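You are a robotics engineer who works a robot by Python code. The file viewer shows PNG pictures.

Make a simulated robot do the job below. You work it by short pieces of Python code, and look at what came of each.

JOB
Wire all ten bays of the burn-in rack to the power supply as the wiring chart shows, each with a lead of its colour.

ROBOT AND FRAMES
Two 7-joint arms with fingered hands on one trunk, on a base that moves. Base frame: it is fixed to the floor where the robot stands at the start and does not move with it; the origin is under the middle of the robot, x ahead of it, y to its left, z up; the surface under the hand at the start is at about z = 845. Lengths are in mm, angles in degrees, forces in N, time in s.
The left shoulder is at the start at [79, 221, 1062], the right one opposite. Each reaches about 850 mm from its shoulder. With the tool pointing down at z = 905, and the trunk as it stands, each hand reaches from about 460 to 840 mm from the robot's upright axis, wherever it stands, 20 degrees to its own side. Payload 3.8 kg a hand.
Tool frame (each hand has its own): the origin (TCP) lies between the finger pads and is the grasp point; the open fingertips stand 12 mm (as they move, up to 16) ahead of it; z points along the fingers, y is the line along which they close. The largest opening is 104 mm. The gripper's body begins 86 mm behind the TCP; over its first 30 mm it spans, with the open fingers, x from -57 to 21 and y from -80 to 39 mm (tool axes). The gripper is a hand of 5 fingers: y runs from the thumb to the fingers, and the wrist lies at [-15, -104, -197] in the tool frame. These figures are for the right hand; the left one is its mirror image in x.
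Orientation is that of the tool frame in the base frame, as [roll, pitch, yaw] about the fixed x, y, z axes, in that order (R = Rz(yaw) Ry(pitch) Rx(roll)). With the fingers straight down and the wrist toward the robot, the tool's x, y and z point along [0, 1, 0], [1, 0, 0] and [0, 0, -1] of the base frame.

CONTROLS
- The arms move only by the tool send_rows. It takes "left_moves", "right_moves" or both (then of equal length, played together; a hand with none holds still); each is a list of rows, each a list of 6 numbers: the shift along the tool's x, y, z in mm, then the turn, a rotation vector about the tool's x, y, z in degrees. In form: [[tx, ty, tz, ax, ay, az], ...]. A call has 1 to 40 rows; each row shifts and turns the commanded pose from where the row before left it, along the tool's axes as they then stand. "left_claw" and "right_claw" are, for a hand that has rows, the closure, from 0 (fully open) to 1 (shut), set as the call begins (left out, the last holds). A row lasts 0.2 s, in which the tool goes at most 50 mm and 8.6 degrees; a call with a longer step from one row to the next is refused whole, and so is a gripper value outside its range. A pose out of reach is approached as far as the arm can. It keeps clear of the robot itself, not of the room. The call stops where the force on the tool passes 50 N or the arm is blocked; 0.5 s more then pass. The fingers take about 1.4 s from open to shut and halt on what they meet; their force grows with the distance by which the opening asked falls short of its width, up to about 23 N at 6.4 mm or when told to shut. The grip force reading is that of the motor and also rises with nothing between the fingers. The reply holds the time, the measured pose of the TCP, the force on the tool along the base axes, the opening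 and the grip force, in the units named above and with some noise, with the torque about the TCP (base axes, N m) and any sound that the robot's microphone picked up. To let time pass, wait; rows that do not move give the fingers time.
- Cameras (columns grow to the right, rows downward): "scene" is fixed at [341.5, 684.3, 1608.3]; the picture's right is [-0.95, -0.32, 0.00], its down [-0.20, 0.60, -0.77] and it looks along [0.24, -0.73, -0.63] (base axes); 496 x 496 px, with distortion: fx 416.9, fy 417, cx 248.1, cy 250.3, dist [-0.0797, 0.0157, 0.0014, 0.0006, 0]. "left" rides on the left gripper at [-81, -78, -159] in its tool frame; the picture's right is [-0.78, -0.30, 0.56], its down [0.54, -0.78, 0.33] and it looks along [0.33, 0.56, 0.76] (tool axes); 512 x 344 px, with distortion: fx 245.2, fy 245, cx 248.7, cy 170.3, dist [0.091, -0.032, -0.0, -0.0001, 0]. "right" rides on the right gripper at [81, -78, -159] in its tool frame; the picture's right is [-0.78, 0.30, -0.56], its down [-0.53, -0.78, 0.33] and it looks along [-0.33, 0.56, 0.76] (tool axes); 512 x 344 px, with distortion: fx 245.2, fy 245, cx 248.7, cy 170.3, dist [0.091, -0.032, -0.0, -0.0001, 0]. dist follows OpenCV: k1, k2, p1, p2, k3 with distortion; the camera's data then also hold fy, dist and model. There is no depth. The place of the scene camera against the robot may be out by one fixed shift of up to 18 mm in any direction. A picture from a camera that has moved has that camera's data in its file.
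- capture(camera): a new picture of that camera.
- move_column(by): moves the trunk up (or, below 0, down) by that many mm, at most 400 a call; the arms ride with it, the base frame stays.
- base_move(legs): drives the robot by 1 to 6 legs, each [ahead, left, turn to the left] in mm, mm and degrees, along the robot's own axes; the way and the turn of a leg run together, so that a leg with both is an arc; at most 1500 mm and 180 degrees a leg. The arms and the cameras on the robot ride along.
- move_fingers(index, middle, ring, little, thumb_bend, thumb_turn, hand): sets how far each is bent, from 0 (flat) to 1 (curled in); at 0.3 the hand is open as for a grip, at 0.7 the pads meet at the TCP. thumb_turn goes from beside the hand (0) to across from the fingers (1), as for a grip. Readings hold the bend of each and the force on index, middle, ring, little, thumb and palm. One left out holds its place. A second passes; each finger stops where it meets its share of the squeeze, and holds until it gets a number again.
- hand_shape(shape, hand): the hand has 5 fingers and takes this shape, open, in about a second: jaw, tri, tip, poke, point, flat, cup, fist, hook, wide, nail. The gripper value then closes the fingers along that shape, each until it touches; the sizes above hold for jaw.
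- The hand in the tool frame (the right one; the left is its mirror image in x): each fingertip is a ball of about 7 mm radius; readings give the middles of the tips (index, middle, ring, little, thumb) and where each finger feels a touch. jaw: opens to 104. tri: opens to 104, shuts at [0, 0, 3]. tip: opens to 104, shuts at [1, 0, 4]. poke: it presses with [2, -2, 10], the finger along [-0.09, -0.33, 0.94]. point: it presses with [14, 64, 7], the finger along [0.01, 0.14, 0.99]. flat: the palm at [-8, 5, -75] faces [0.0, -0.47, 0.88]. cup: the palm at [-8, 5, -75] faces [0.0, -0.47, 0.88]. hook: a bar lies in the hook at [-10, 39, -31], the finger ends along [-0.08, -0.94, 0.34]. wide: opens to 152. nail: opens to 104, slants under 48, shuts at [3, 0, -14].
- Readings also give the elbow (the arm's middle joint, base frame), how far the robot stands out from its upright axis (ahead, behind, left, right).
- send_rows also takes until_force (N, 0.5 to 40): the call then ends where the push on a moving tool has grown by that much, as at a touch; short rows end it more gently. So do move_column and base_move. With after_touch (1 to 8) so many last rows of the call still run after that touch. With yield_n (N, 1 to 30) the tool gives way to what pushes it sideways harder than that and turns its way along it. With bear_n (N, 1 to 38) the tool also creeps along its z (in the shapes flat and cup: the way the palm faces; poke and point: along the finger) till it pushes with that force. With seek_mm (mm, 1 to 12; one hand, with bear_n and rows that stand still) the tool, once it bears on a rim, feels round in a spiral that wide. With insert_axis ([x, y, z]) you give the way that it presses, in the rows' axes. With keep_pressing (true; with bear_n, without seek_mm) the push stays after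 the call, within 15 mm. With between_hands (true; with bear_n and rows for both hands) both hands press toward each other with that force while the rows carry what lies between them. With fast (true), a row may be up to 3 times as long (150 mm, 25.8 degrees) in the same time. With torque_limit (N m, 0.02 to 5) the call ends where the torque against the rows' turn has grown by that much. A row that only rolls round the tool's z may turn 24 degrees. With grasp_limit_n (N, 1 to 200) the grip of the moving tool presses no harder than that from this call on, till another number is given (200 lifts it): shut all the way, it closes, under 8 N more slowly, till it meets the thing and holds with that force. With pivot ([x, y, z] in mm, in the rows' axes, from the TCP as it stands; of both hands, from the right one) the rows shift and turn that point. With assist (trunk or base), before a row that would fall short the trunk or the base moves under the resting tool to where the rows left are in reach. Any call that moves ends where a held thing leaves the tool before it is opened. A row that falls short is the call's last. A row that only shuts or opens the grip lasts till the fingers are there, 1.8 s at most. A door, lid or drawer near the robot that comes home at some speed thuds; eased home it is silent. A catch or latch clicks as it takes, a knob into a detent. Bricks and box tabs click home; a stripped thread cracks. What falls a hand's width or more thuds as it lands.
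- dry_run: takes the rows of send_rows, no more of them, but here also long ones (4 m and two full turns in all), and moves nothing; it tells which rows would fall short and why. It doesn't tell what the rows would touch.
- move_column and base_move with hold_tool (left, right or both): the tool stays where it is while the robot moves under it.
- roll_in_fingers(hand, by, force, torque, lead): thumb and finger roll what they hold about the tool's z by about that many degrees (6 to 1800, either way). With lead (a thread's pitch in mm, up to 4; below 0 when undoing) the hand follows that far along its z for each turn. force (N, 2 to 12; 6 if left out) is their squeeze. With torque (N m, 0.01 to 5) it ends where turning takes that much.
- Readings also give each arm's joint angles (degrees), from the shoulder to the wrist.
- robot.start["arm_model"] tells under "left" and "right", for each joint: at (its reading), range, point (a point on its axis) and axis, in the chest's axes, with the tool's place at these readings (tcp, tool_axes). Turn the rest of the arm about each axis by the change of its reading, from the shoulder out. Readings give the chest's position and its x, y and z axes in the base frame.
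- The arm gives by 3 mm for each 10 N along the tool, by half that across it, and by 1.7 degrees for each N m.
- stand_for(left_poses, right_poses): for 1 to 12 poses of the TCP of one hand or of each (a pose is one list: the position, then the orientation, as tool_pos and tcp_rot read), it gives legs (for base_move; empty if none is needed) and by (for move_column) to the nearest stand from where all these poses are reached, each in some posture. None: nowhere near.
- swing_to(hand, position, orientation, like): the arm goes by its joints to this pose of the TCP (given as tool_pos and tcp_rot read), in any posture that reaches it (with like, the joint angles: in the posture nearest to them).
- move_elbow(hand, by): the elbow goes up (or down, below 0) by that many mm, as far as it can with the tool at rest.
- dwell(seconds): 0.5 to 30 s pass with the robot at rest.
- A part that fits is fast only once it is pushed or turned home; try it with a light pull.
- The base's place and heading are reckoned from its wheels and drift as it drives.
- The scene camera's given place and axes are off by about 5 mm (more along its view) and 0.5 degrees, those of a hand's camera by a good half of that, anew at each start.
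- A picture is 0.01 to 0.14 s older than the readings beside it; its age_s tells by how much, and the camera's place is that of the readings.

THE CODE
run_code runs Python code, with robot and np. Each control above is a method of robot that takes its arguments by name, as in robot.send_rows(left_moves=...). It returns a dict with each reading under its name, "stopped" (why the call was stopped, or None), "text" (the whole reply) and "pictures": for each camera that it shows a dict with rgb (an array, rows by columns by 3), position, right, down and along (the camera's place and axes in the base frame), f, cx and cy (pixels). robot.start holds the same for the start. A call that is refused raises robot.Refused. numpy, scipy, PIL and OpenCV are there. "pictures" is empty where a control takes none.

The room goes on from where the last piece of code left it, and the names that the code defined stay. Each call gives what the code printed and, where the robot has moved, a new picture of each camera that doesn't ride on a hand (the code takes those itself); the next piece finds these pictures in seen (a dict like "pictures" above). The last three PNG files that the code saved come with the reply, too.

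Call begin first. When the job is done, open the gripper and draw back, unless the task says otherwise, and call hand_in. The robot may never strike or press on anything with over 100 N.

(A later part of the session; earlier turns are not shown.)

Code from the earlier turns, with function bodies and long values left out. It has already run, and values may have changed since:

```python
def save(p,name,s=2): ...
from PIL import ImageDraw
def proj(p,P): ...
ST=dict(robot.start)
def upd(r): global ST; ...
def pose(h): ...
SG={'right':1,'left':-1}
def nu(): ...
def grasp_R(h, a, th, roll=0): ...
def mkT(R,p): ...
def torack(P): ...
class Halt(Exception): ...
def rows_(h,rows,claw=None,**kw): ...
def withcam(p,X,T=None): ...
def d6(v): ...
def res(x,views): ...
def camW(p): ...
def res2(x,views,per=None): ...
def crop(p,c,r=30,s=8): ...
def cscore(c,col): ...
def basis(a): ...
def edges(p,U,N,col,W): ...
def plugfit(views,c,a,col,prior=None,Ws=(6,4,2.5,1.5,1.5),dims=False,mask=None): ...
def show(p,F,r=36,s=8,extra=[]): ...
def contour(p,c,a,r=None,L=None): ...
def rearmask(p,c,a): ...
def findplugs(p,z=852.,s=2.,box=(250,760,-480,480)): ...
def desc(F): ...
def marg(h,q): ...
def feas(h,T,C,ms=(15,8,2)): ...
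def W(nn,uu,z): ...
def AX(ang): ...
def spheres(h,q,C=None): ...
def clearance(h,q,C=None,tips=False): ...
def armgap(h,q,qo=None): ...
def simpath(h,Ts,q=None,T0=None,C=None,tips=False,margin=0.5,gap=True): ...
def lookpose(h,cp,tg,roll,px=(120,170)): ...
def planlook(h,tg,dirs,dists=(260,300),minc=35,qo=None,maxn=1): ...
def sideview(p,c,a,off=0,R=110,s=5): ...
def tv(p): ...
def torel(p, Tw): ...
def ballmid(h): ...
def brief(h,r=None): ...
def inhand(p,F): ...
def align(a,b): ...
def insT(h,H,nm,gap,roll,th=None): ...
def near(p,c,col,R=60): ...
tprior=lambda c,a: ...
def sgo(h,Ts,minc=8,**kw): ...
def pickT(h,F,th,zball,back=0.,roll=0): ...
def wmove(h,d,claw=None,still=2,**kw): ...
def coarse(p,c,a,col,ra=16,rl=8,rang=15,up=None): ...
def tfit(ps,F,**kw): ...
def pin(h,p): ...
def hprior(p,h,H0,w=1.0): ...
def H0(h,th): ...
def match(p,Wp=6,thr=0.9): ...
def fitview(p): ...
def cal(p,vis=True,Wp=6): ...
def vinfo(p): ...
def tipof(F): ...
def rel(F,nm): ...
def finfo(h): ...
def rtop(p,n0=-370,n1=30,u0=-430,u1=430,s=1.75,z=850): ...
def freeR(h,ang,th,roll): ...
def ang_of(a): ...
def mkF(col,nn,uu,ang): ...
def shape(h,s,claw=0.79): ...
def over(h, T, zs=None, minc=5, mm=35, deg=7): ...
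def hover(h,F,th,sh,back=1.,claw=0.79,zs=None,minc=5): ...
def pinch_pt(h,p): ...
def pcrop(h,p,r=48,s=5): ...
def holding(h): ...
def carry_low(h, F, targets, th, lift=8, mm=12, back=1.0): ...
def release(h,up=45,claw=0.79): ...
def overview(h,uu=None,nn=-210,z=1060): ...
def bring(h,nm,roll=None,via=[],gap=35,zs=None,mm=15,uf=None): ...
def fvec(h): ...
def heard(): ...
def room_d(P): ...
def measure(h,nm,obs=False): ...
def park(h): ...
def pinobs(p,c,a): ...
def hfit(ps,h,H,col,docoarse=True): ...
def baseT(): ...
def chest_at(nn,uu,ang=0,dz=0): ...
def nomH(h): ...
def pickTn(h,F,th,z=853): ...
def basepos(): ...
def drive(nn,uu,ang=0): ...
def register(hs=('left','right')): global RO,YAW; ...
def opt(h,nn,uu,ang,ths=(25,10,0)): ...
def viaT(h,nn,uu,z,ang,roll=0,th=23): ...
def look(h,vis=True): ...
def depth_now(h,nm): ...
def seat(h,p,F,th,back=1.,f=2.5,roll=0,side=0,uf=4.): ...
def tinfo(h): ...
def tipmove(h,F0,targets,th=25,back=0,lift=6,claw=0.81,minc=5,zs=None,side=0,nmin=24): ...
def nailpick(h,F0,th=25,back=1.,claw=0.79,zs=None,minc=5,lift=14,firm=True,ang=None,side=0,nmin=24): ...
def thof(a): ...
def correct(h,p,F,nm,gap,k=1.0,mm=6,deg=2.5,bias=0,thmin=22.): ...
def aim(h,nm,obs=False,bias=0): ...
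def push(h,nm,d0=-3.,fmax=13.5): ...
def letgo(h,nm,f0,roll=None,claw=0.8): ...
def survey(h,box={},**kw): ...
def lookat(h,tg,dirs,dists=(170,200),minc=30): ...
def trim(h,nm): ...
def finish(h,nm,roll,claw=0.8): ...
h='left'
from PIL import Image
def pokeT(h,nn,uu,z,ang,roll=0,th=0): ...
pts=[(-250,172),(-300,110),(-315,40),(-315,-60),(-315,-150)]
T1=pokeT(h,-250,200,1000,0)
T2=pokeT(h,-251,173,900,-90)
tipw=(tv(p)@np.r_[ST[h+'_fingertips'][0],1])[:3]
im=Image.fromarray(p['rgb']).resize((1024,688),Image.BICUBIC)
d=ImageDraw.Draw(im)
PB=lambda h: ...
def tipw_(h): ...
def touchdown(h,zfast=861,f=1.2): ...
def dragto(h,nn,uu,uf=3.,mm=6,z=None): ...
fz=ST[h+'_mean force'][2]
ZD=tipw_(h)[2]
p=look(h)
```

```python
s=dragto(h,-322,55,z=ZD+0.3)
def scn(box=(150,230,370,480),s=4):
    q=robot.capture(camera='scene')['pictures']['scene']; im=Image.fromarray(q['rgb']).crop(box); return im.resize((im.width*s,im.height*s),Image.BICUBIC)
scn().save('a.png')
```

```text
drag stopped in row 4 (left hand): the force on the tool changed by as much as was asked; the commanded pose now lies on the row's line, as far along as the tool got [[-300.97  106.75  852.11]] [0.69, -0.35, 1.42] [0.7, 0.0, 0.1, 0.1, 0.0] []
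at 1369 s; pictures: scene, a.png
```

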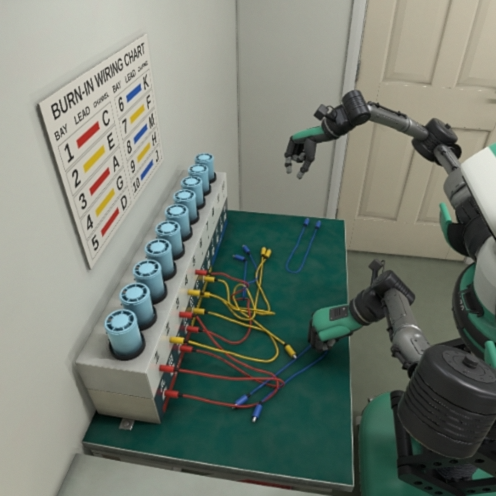

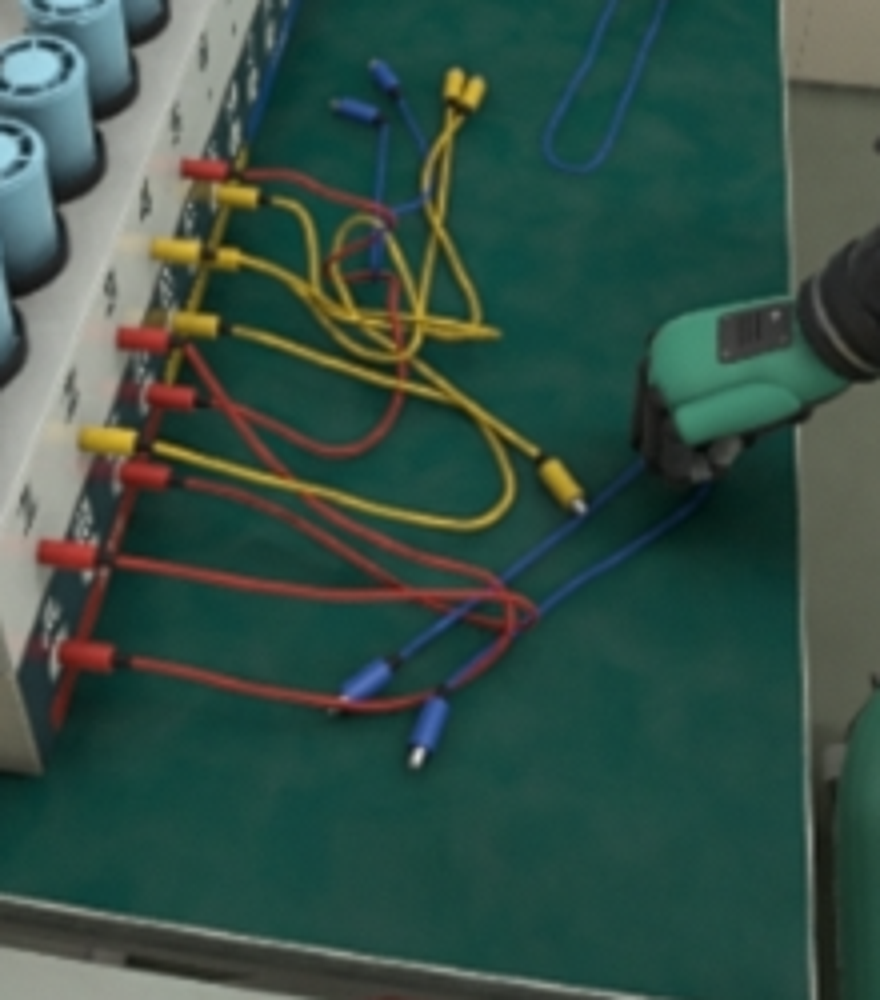

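```python
wmove(h,[0,0,1.2],still=2)
s=dragto(h,-320,55,z=853.6)
scn().save('a.png')
```

```text
drag None [[-321.32   55.52  855.81]] [-0.06, -0.04, -0.1] [0.0, 0.0, 0.1, 0.0, 0.1] []
at 1373 s; pictures: scene, a.png
```

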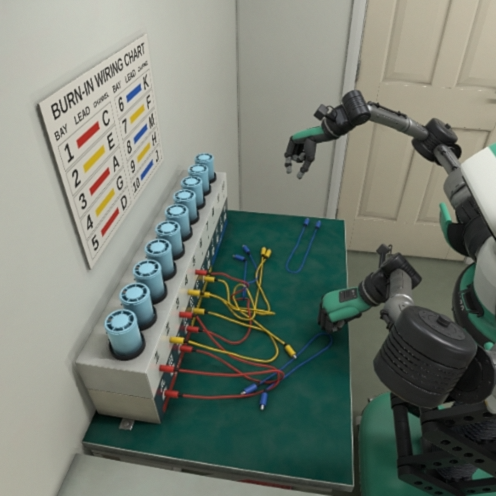

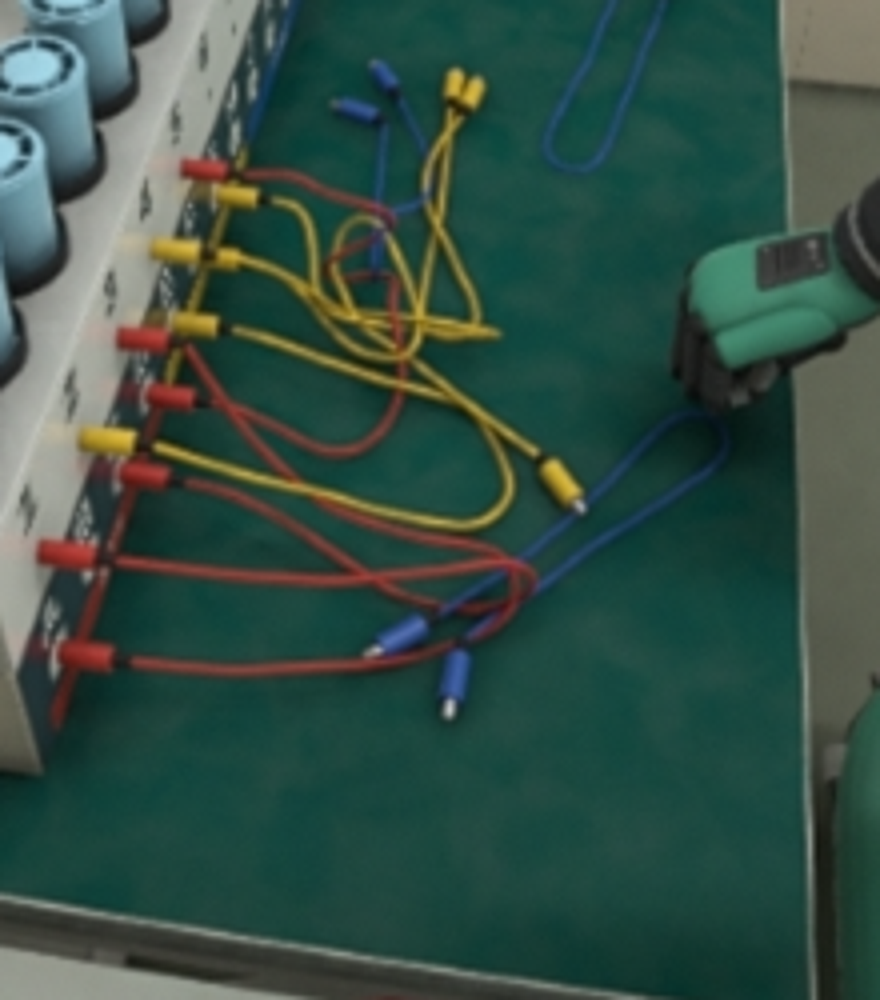

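```python
wmove(h,[0,0,35],N=2,still=0)
T=pokeT(h,-300,92,900,-90); sgo(h,T); p=look(h)
im=rtop(p,-370,-100,-50,350,s=2.5); im.save('a.png'); print(torack(tipw_(h)))
```

```text
[[-300.77   92.32  898.21]]
at 1375 s; pictures: scene, a.png
```

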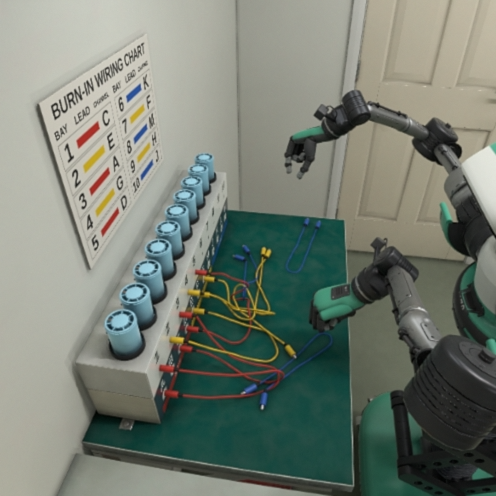

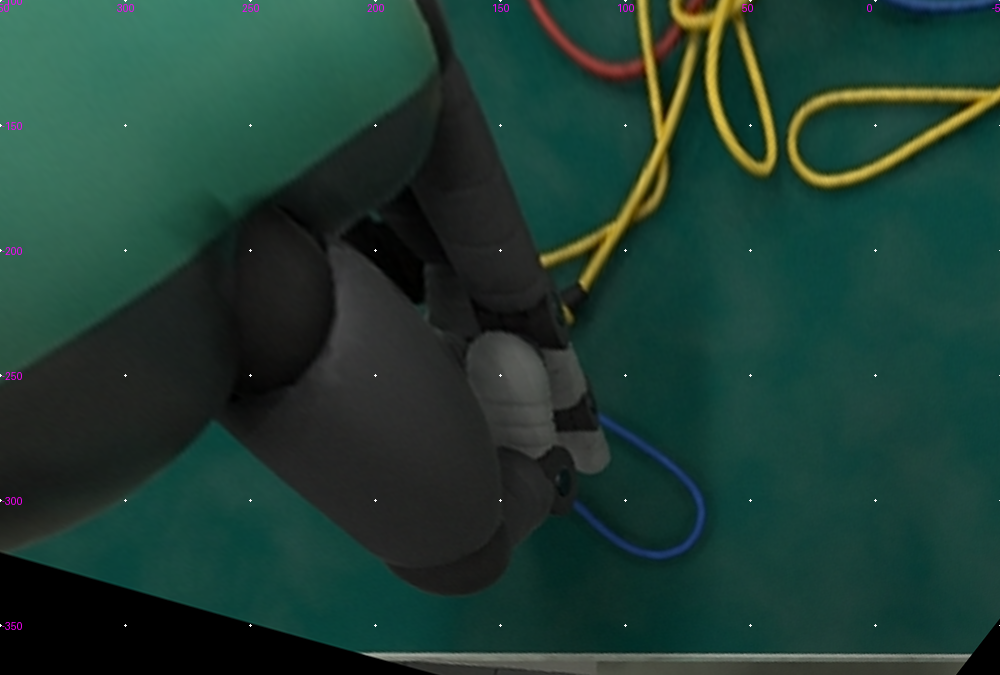

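```python
def dragc(h,nn,uu,step=18,fmax=3.0,ft=0.7):
    log=[]
    for i in range(60):
        t=tipw_(h); d=W(nn,uu,t[2])-t; L=np.linalg.norm(d)
        if L<3: break
        f=np.array(ST[h+'_mean force']); dz=np.clip((f[2]-ft)*0.6,-0.5,1.0)
        if f[2]<0.3 and t[2]>853.6: dz=852.9-t[2]
        d=d/L*min(L,step); T=pose(h); T[:3,3]+=d; q,c=simpath(h,[T])
        if q is None or c<3: print(log); raise Halt('plan')
        if dz<-0.6: wmove(h,[0,0,dz],still=0); dz=0
        wmove(h,d+[0,0,dz],N=3,still=3); f=np.array(ST[h+'_mean force']); n,u=nu()
        log.append('%.0f,%.0f,%.1f:(%.1f,%.1f,%.1f)%s'%(*torack(tipw_(h))[0],f@n,f@u,f[2],''.join(heard())))
        if ST['stopped'] or np.hypot(f[0],f[1])>fmax: print('force stop'); break
    print(' '.join(log))
touchdown(h,f=1.0)
dragc(h,-315,20)
scn().save('a.png')
```

```text
touch stopped in row 12 (left hand): the force on the tool changed by as much as was asked; the commanded pose now lies on the row's line, as far along as the tool got [[-301.29   90.38  853.1 ]] [-0.04, -0.04, -0.19] [0.0, 0.0, 0.0, 0.0, 0.1, 0.0]
-305,75,853.3:(0.0,0.6,1.6) -309,55,854.2:(0.2,0.3,0.5) -311,39,852.1:(0.2,0.3,0.5) -314,23,853.8:(1.1,1.5,2.3)
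at 1388 s; pictures: scene, a.png
```

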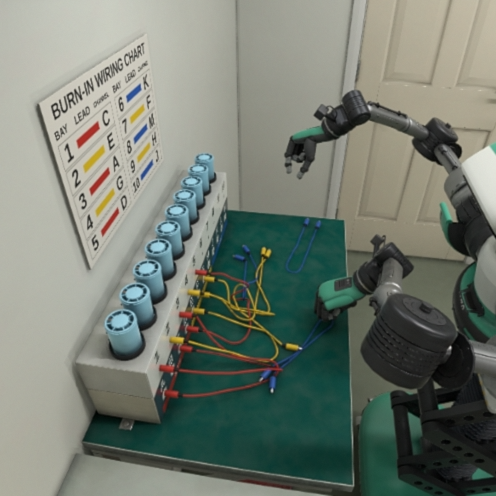

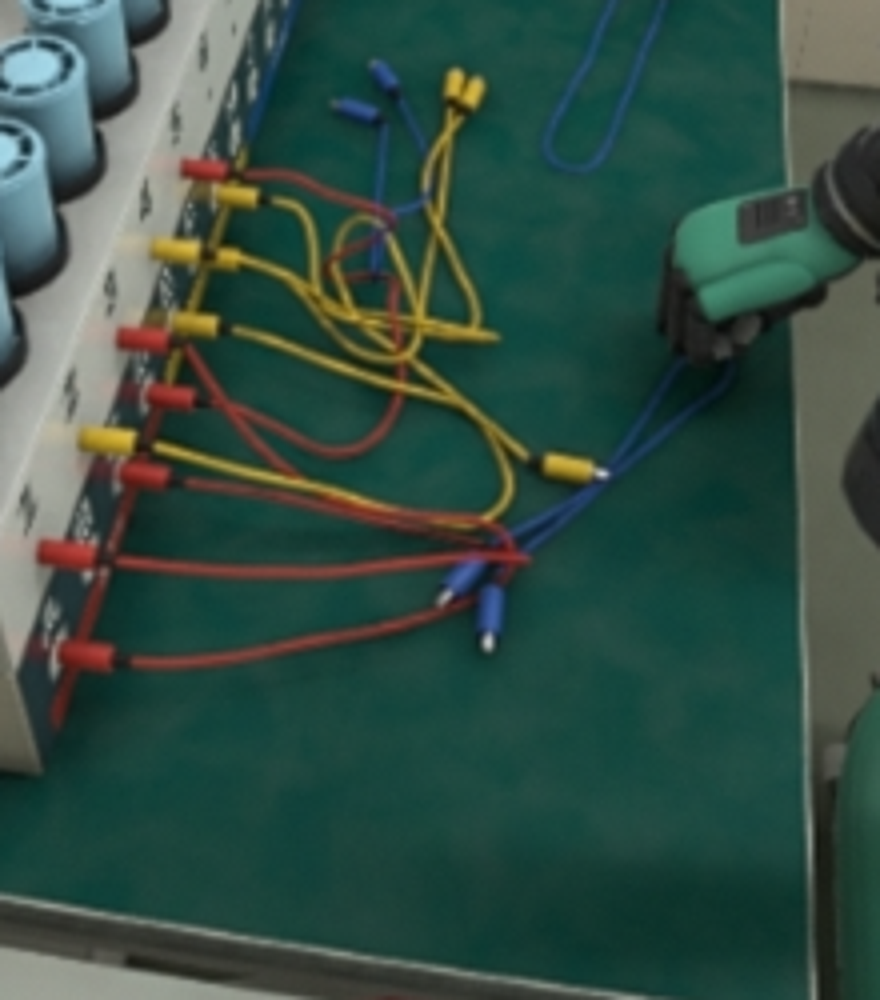

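```python
dragc(h,-320,-15,step=9,fmax=3.0)
scn((180,300,350,430),6).save('a.png')
```

```text
force stop
-314,13,854.1:(0.8,0.4,1.2) -317,3,853.2:(0.7,0.9,0.8) -318,-6,855.7:(0.4,0.4,0.1) -319,-12,852.5:(-0.0,5.6,6.8)
at 1394 s; pictures: scene, a.png
```

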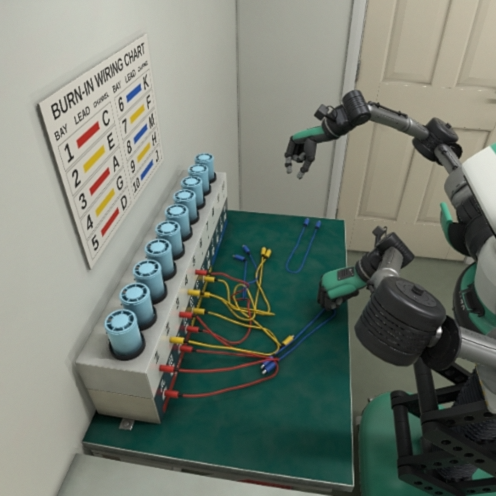

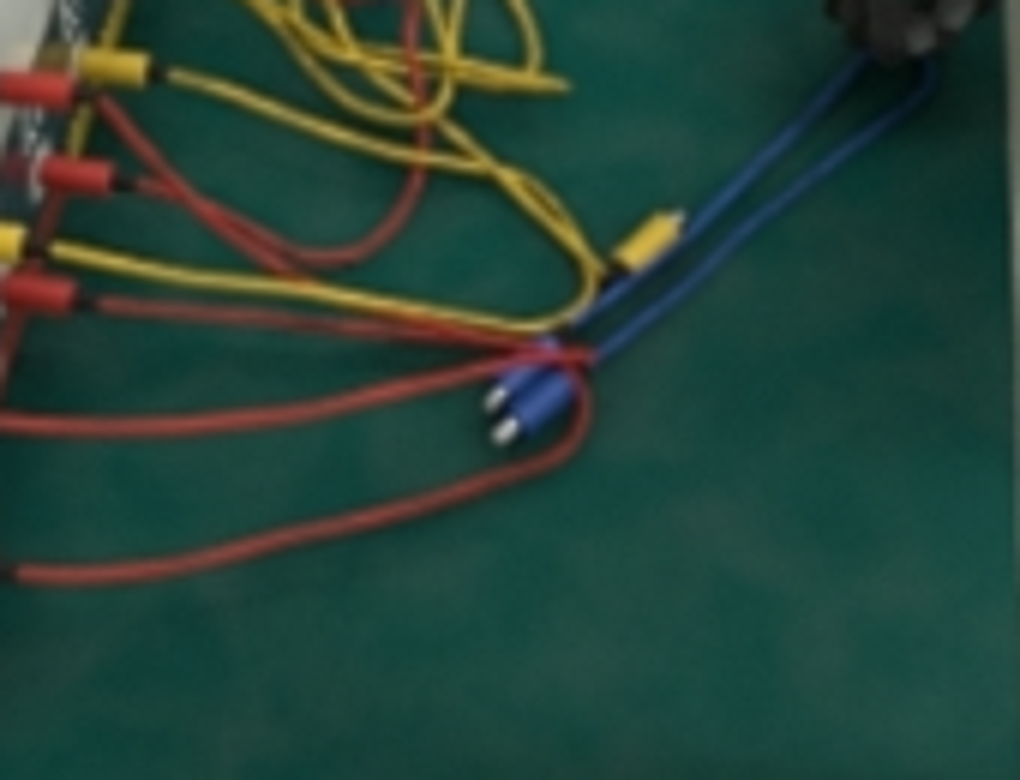

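```python
def dragc(h,nn,uu,step=18,fmax=3.0,ft=0.7):
    log=[]
    for i in range(60):
        t=tipw_(h); d=W(nn,uu,t[2])-t; L=np.linalg.norm(d)
        if L<3: break
        f=np.array(ST[h+'_mean force']); dz=np.clip((f[2]-ft)*0.45,-0.35,1.5)
        d=d/L*min(L,step); T=pose(h); T[:3,3]+=d; q,c=simpath(h,[T])
        if q is None or c<3: print(log); raise Halt('plan')
        wmove(h,d+[0,0,dz],N=3,still=3); f=np.array(ST[h+'_mean force']); n,u=nu()
        log.append('%.0f,%.0f,%.1f:(%.1f,%.1f,%.1f)%s'%(*torack(tipw_(h))[0],f@n,f@u,f[2],''.join(heard())))
        if ST['stopped'] or np.hypot(f[0],f[1])>fmax: print('force stop'); break
    print(' '.join(log))
wmove(h,[0,0,2.0],still=3); print(ST[h+'_mean force'])
dragc(h,-322,-50,step=9,fmax=3.0)
scn((180,280,350,410),6).save('a.png')
```

```text
[-0.97, 3.91, 3.8]
force stop
-323,-23,856.1:(0.1,0.5,0.5) -321,-32,853.8:(-0.5,0.1,0.6) -321,-40,855.4:(0.0,3.3,4.3)
at 1400 s; pictures: scene, a.png
```

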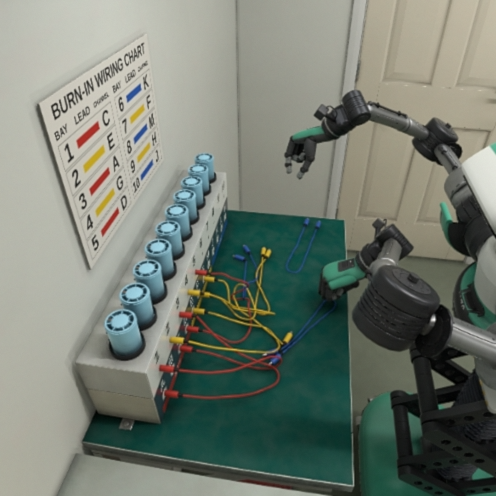

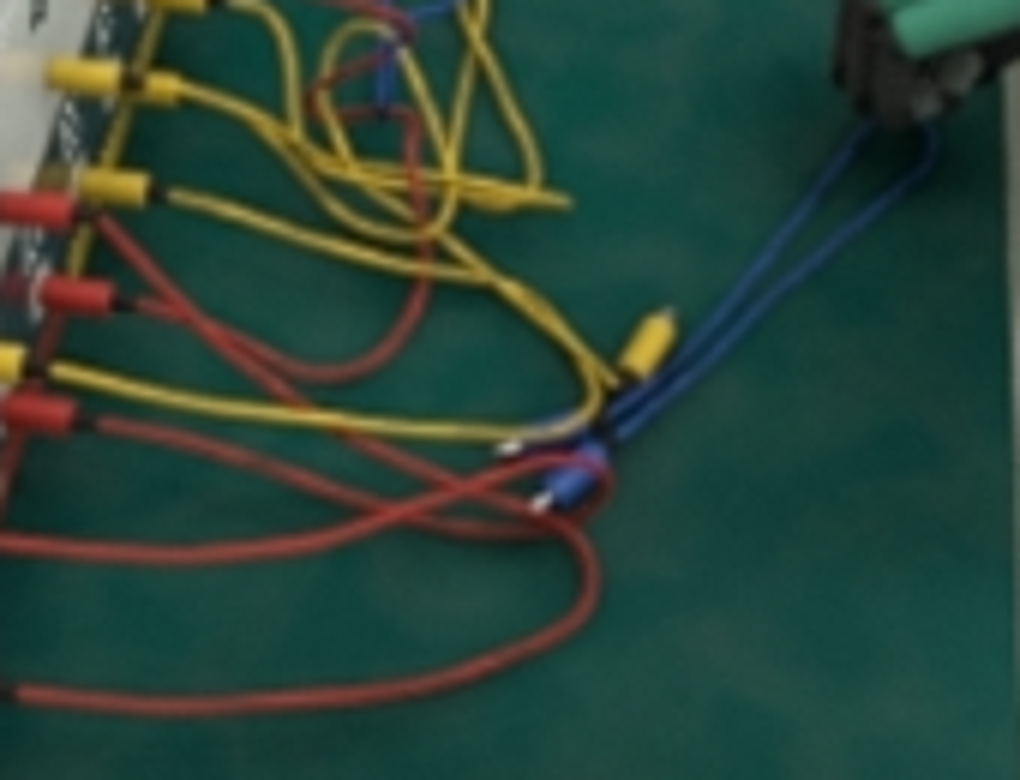

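```python
wmove(h,[0,0,1.3],still=3); print(ST[h+'_mean force'])
try:
    dragc(h,-318,-150,step=15,fmax=5.0)
except Halt as e: print(e)
scn((180,220,370,420),5).save('a.png')
```

```text
[-0.17, -0.13, 0.27]
-324,-57,855.3:(0.2,-0.3,-0.4) -324,-72,855.0:(0.2,-0.2,0.1) -324,-86,855.4:(0.1,0.1,0.0) -321,-101,853.9:(-0.1,-0.4,0.1) -320,-118,852.3:(0.3,-0.1,-0.6) -320,-133,853.5:(0.0,0.1,-0.2) -317,-147,853.4:(0.2,-0.0,0.1) -318,-149,853.6:(0.0,-0.0,0.1)
at 1412 s; pictures: scene, a.png
```

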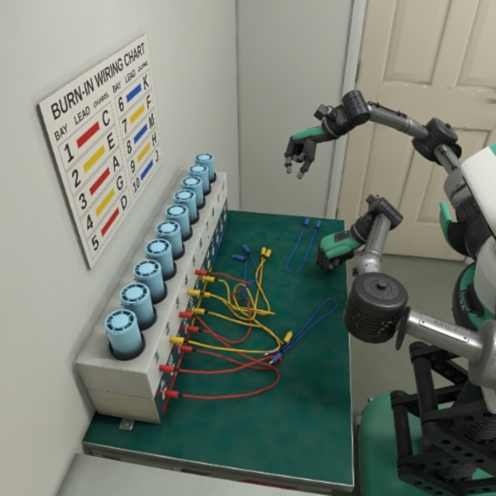

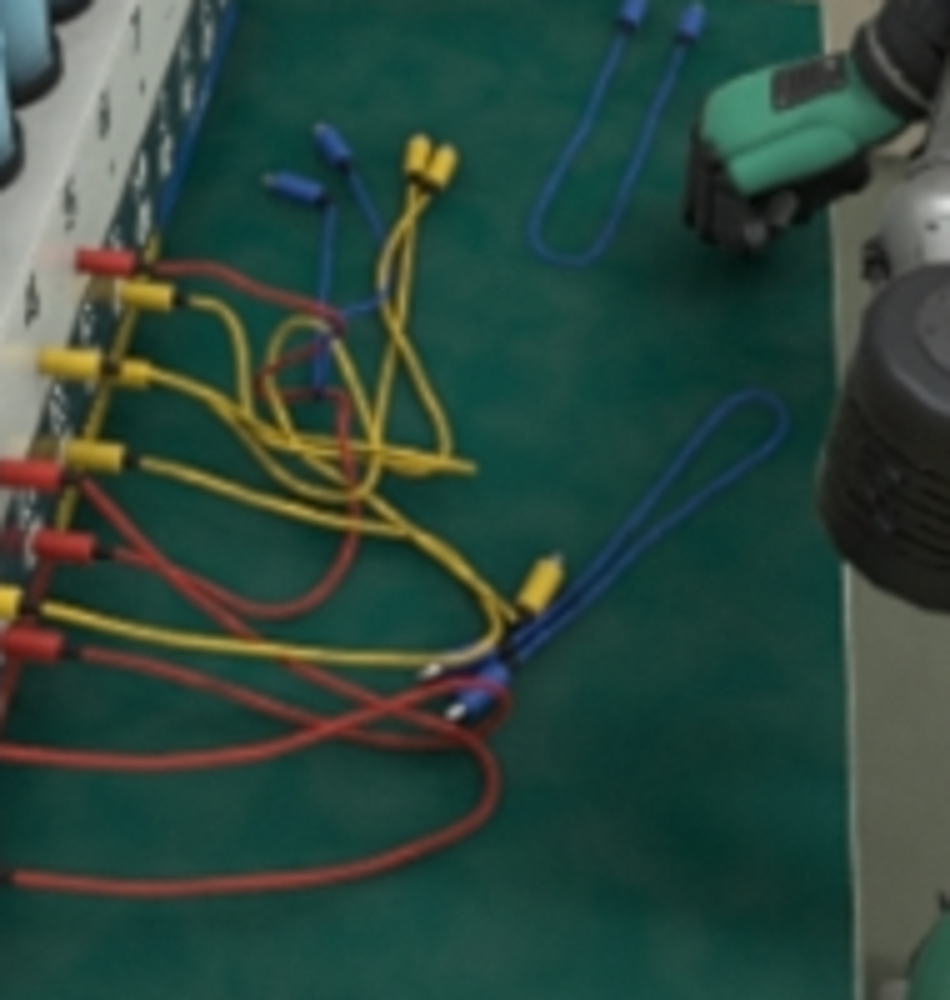

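```python
wmove(h,[0,0,45],N=2,still=0)
T=pokeT(h,-308,-8,905,-90); sgo(h,T); p=look(h)
im=rtop(p,-370,-100,-200,200,s=2.5); im.save('a.png'); print(torack(tipw_(h)),len(p['det']))
```

```text
[[-310.61   -5.53  908.09]] 11
at 1415 s; pictures: scene, a.png
```

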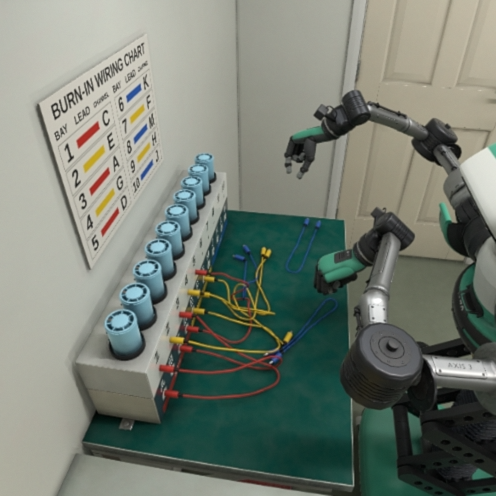

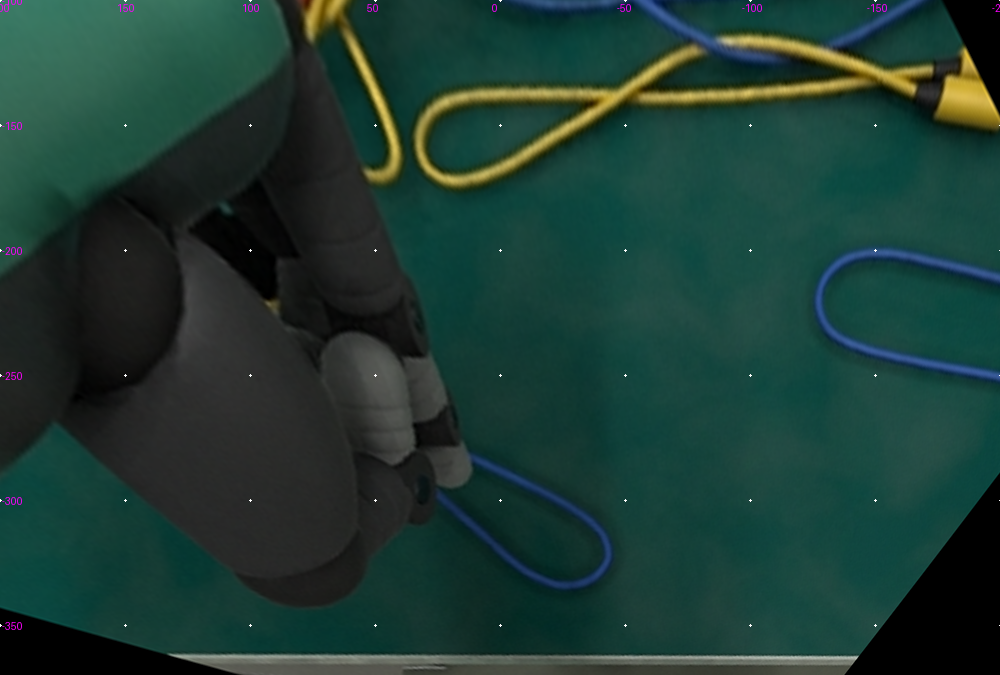

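```python
def dragb(h,nn,uu,mm=5,bear=1.5):
    t=tipw_(h); d=W(nn,uu,t[2])-t; N=int(np.ceil(np.linalg.norm(d)/mm))
    T=pose(h); T[:3,3]+=d; q,c=simpath(h,[T])
    if q is None or c<3: raise Halt('plan')
    r=wmove(h,d,N=N,still=2,bear_n=bear); s=r['stopped']
    print('drag',s,torack(tipw_(h)),ST[h+'_mean force'],ST[h+'_finger forces'][:5],heard()); return s
sgo(h,pokeT(h,-317,-25,875,-90),fix=1)
touchdown(h,f=1.2)
dragb(h,-318,-75)
scn((180,220,370,420),5).save('a.png')
```

```text
touch stopped in row 9 (left hand): the force on the tool changed by as much as was asked; the commanded pose now lies on the row's line, as far along as the tool got [[-314.14  -26.44  852.6 ]] [-1.31, -0.62, 3.14] [3.6, 0.0, 0.1, 0.0, 0.0, 0.0]
drag None [[-317.49  -76.18  851.89]] [0.44, 1.47, 1.75] [1.0, 0.0, 0.0, 0.1, 0.0] []
at 1422 s; pictures: scene, a.png
```

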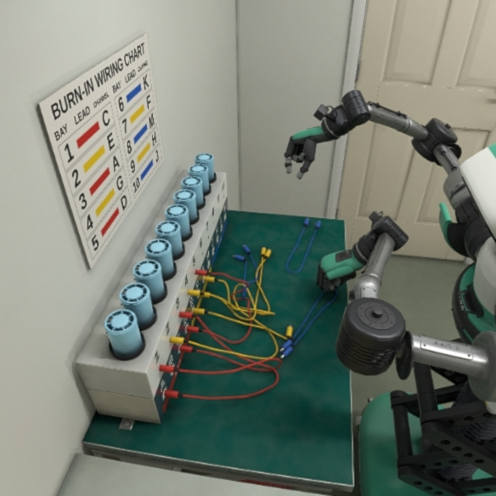

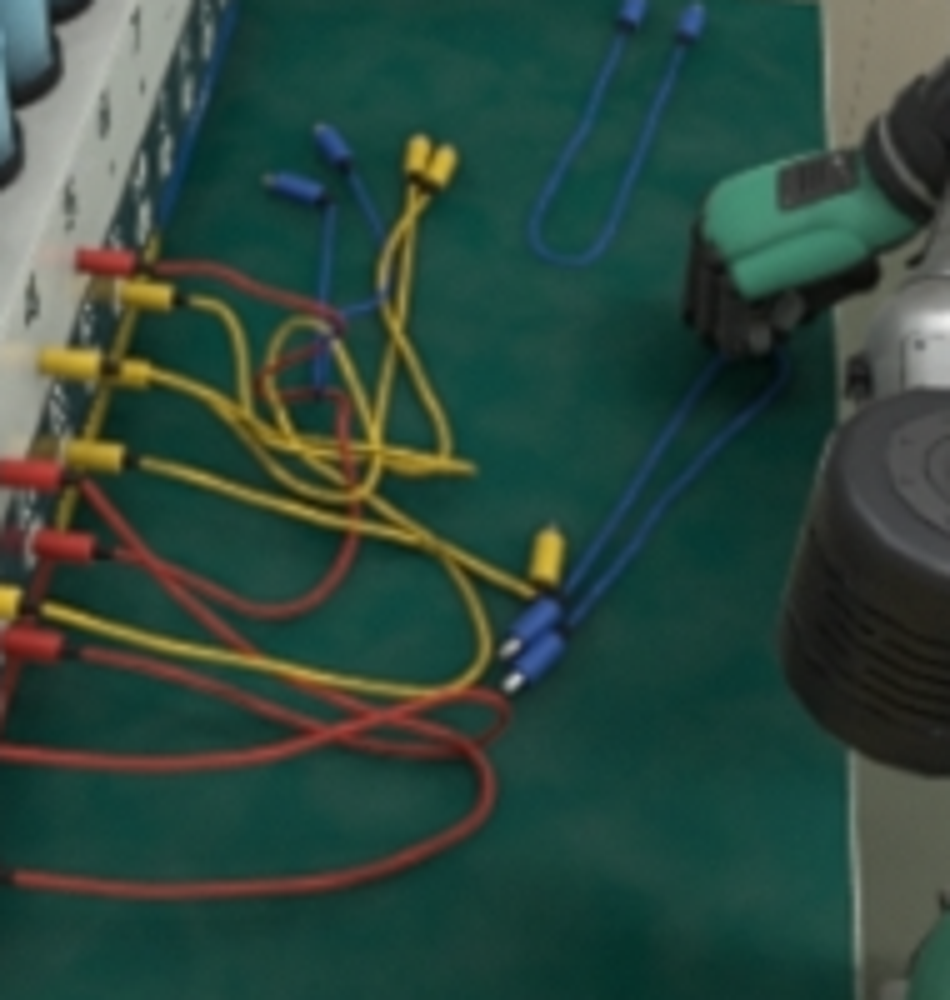

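```python
for tgt in (-130,-170,-200):
    try: dragb(h,-316,tgt)
    except Halt as e: print(tgt,e); break
wmove(h,[0,0,50],N=2,still=0)
scn((180,200,370,400),5).save('a.png')
```

```text
drag None [[-317.17 -129.82  852.5 ]] [-0.06, 0.81, 1.18] [0.0, 0.0, 0.1, 0.1, 0.0] []
drag None [[-313.39 -168.58  853.1 ]] [-0.18, 2.23, 3.14] [0.3, 0.0, 0.1, 0.0, 0.1] []
-200 plan
at 1429 s; pictures: scene, a.png
```

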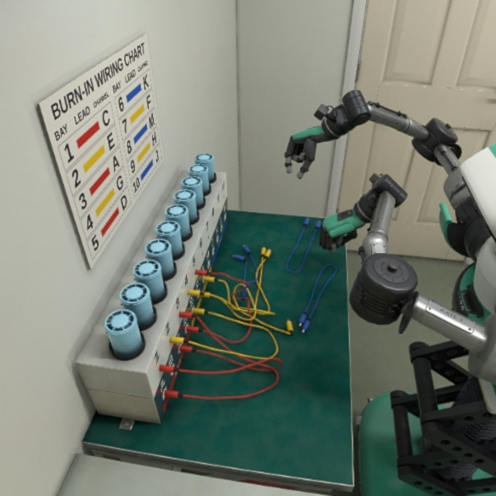

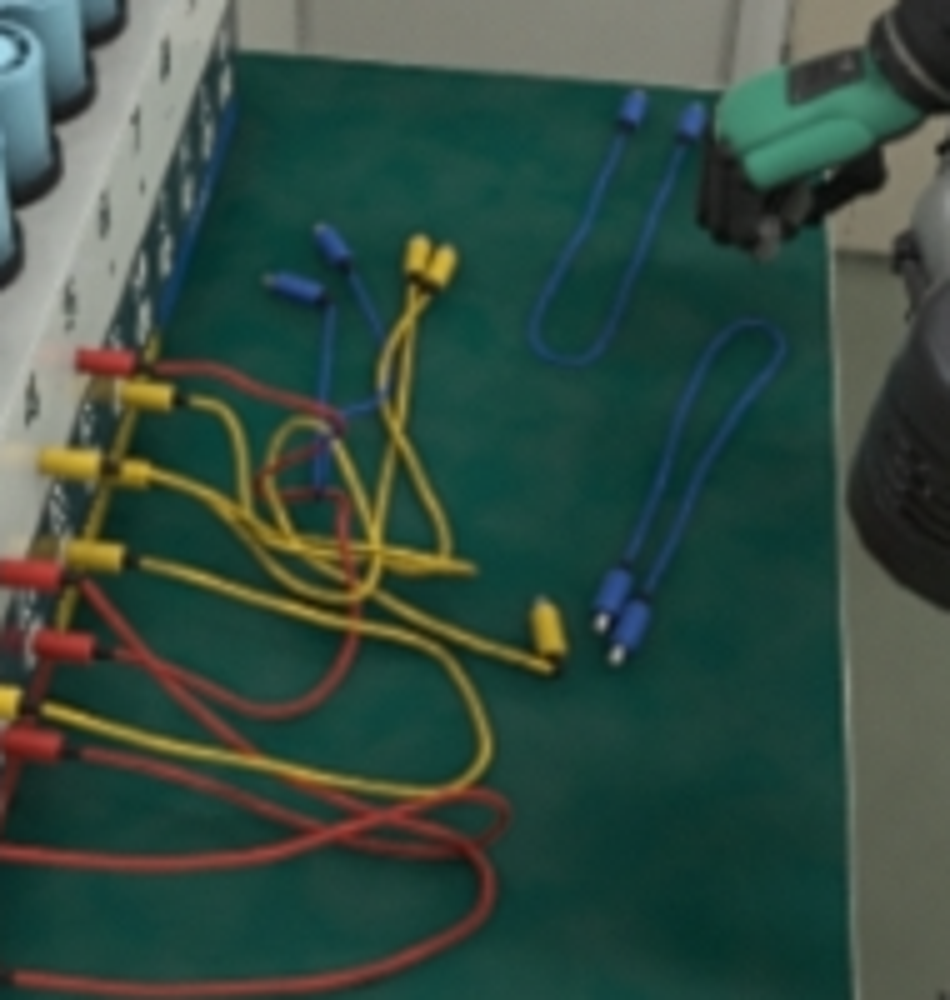

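```python
T=pose(h); T[2,3]=1000; sgo(h,T)
T=mkT(freeR(h,-60,20,0),W(-250,150,1070)); sgo(h,T)
shape(h,'tip',0.82)
drive(-720,-250)
ps=register(); print(basepos())
p=survey(h,uu=-60,nn=-260,z=1080)
rtop(ps[1],s=1.5).save('c.png')
```

```text
drive [[1.3, -315.3, 0.0]] None [] [-723.2 -241.6   -0.3]
register [28, 0] [-1.92  5.15  0.05] med res 0.07
register [31, 0] [-0.02 -0.01  0.  ] med res 0.08
register [30, 0] [ 0. -0.  0.] med res 0.08
(np.float64(-722.3443492565866), np.float64(-246.246409095653), np.float64(-0.33711391670537455))
y n=-38.8 u=4.5 ang=-64.0; y n=-66.8 u=56.3 ang=-104.7; y n=-131.4 u=-144.9 ang=84.6; y n=-136.9 u=-53.7 ang=-73.7; y n=-136.9 u=72.2 ang=-156.1; b n=-65.9 u=-160.1 ang=-16.6; b n=-80.5 u=-198.7 ang=-54.1
at 1440 s; pictures: scene, b.png, c.png
```

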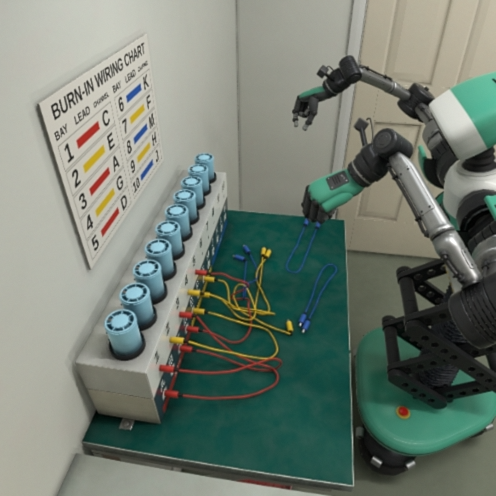

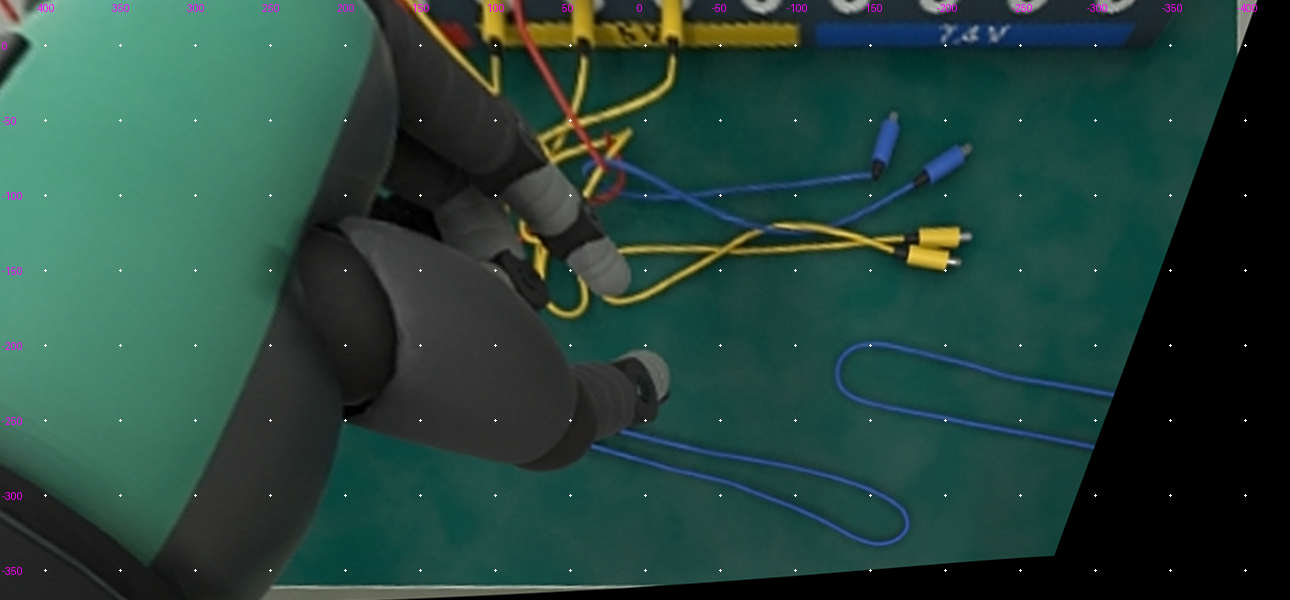

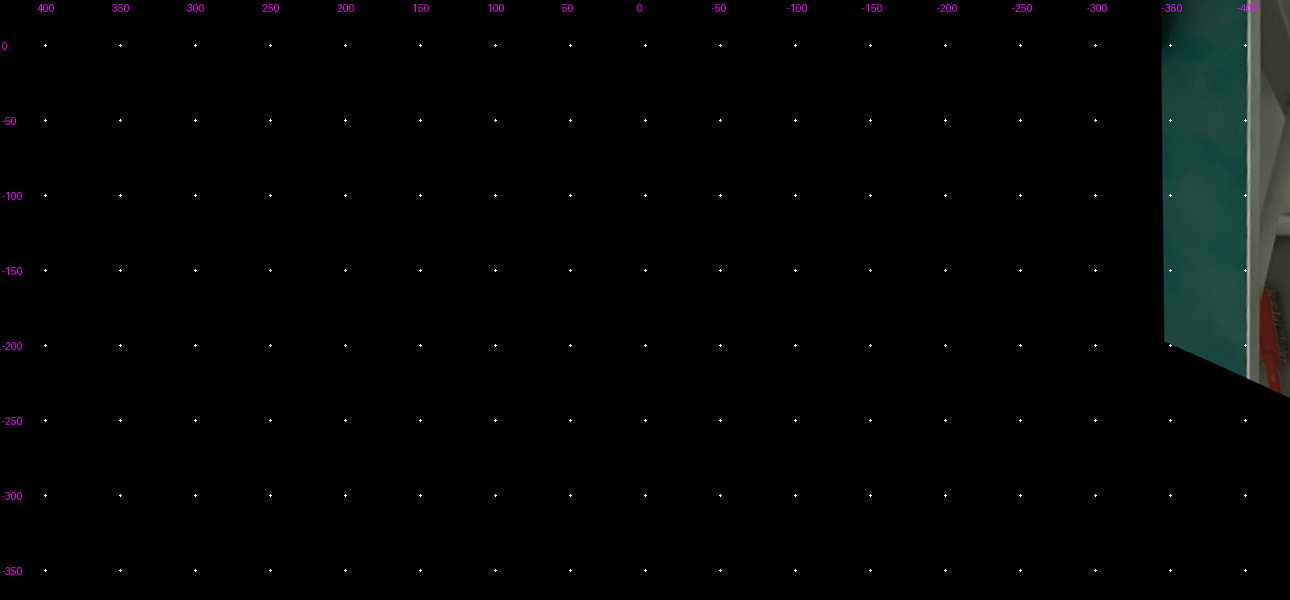

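```python
T=pose(h); T[2,3]=1040
r=upd(robot.hand_shape(shape='poke',hand=h)); print(ST[h+'_fingertips'][0])
T=pokeT(h,-137,-150,915,-80); over(h,T,zs=1000); p=look(h); print(len(p['det']),p.get('dx'))
Fa=tfit([p],mkF('y',-128,-196,-88)); Fb=tfit([p],mkF('y',-142,-190,-95)); print(desc(Fa),Fa['n'],desc(Fb),Fb['n'])
rtop(p,-260,-20,-330,-30,s=3.5).save('a.png')
```

```text
[-1.7, 4.1, 3.7]
17 [-0.36 -0.08 -0.58  0.11  0.05 -0.21]
y n=-129.2 u=-194.6 z=852.0 ang=-88.8 el=-0.1 [29] y n=-142.3 u=-187.7 z=851.9 ang=-100.8 el=-0.0 [29]
at 1444 s; pictures: scene, a.png
```

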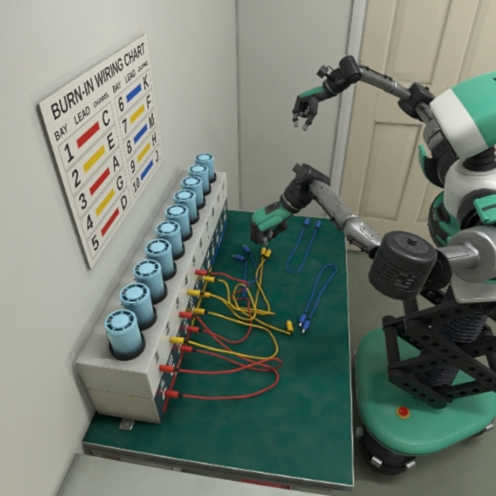

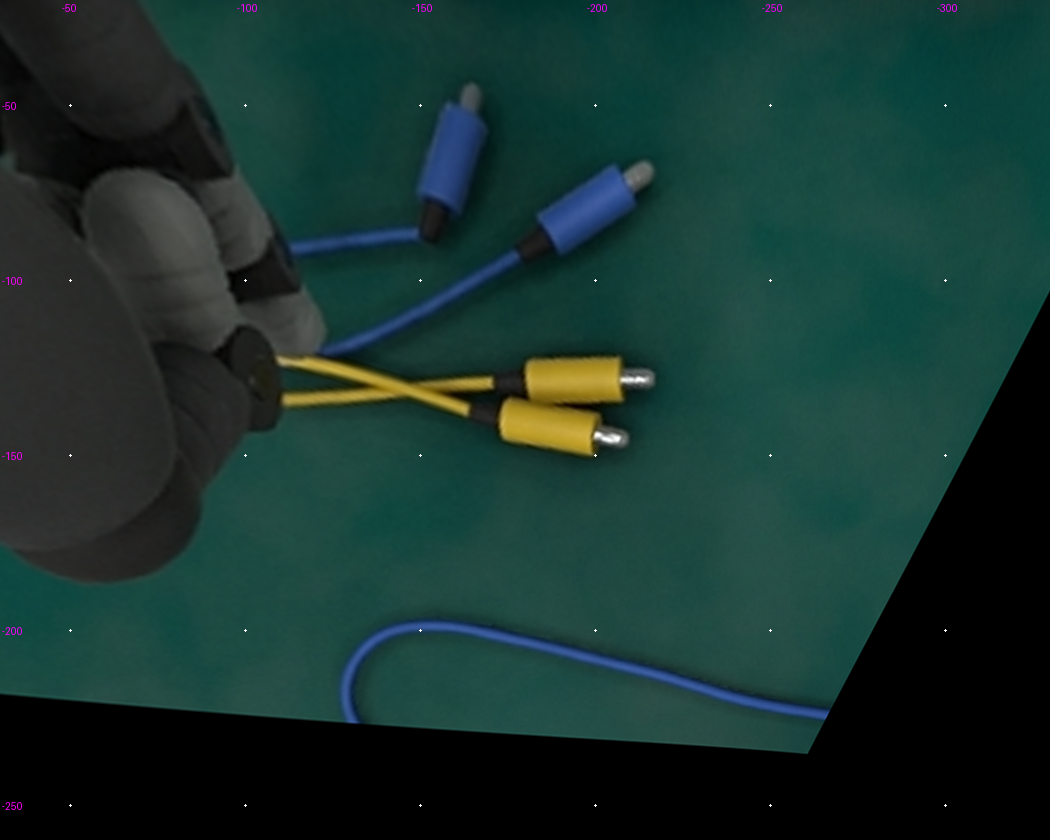

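```python
def tipgo(h,pts,z=854.6,mm=5,uf=3.):
    R_=pose(h)[:3,:3]; b=np.array(ST[h+'_fingertips'][0])
    Ts=[mkT(R_,W(q[0],q[1],q[2] if len(q)>2 else z)-R_@b) for q in pts]
    r=sgo(h,Ts,minc=2,mm=mm,until_force=uf); s=r['stopped']; rows_(h,[[0]*6]*3)
    print('tipgo',s and s[:30],torack(tipw_(h)),ST[h+'_mean force'],ST[h+'_finger forces'][0]); return s
sgo(h,pokeT(h,-138,-228,880,-80))
tipgo(h,[(-138,-228,862),(-138,-228)])
tipgo(h,[(-137,-217),(-129,-215.5),(-134,-205)])
p=look(h); i1=pcrop(h,p,60,5) if False else crop(p,proj(p,[tipw_(h)])[0],60,6); i1.save('a.png')
```

```text
tipgo stopped in row 6 (left hand):  [[-140.29 -227.25  854.9 ]] [0.42, 0.13, 1.58] 1.5
tipgo None [[-136.32 -205.82  852.79]] [-0.01, 0.48, 0.2] 0.1
at 1452 s; pictures: scene, a.png
```

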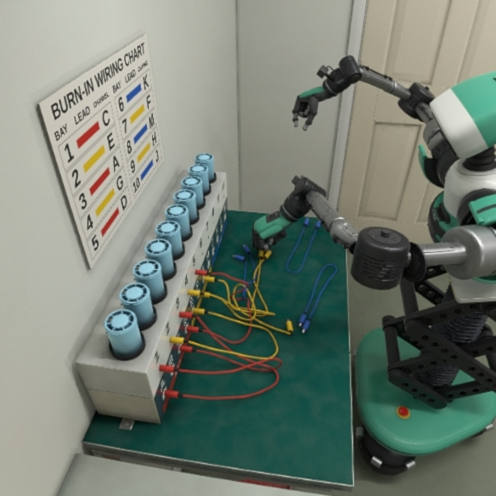

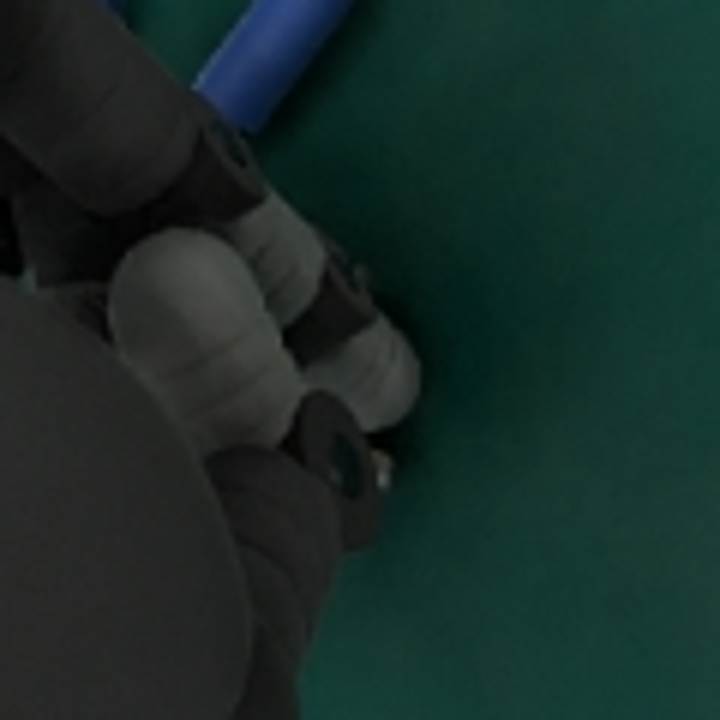

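```python
tipgo(h,[(-142,-204),(-139,-192),(-163,-186)],z=856.5)
wmove(h,[0,0,55],N=3,still=0)
T=pokeT(h,-140,-140,925,-80); sgo(h,T); p=look(h)
rtop(p,-260,-20,-330,-30,s=3.0).save('a.png')
```

```text
tipgo None [[-162.53 -185.34  854.9 ]] [0.33, 0.05, 0.0] 0.1
at 1459 s; pictures: scene, a.png
```

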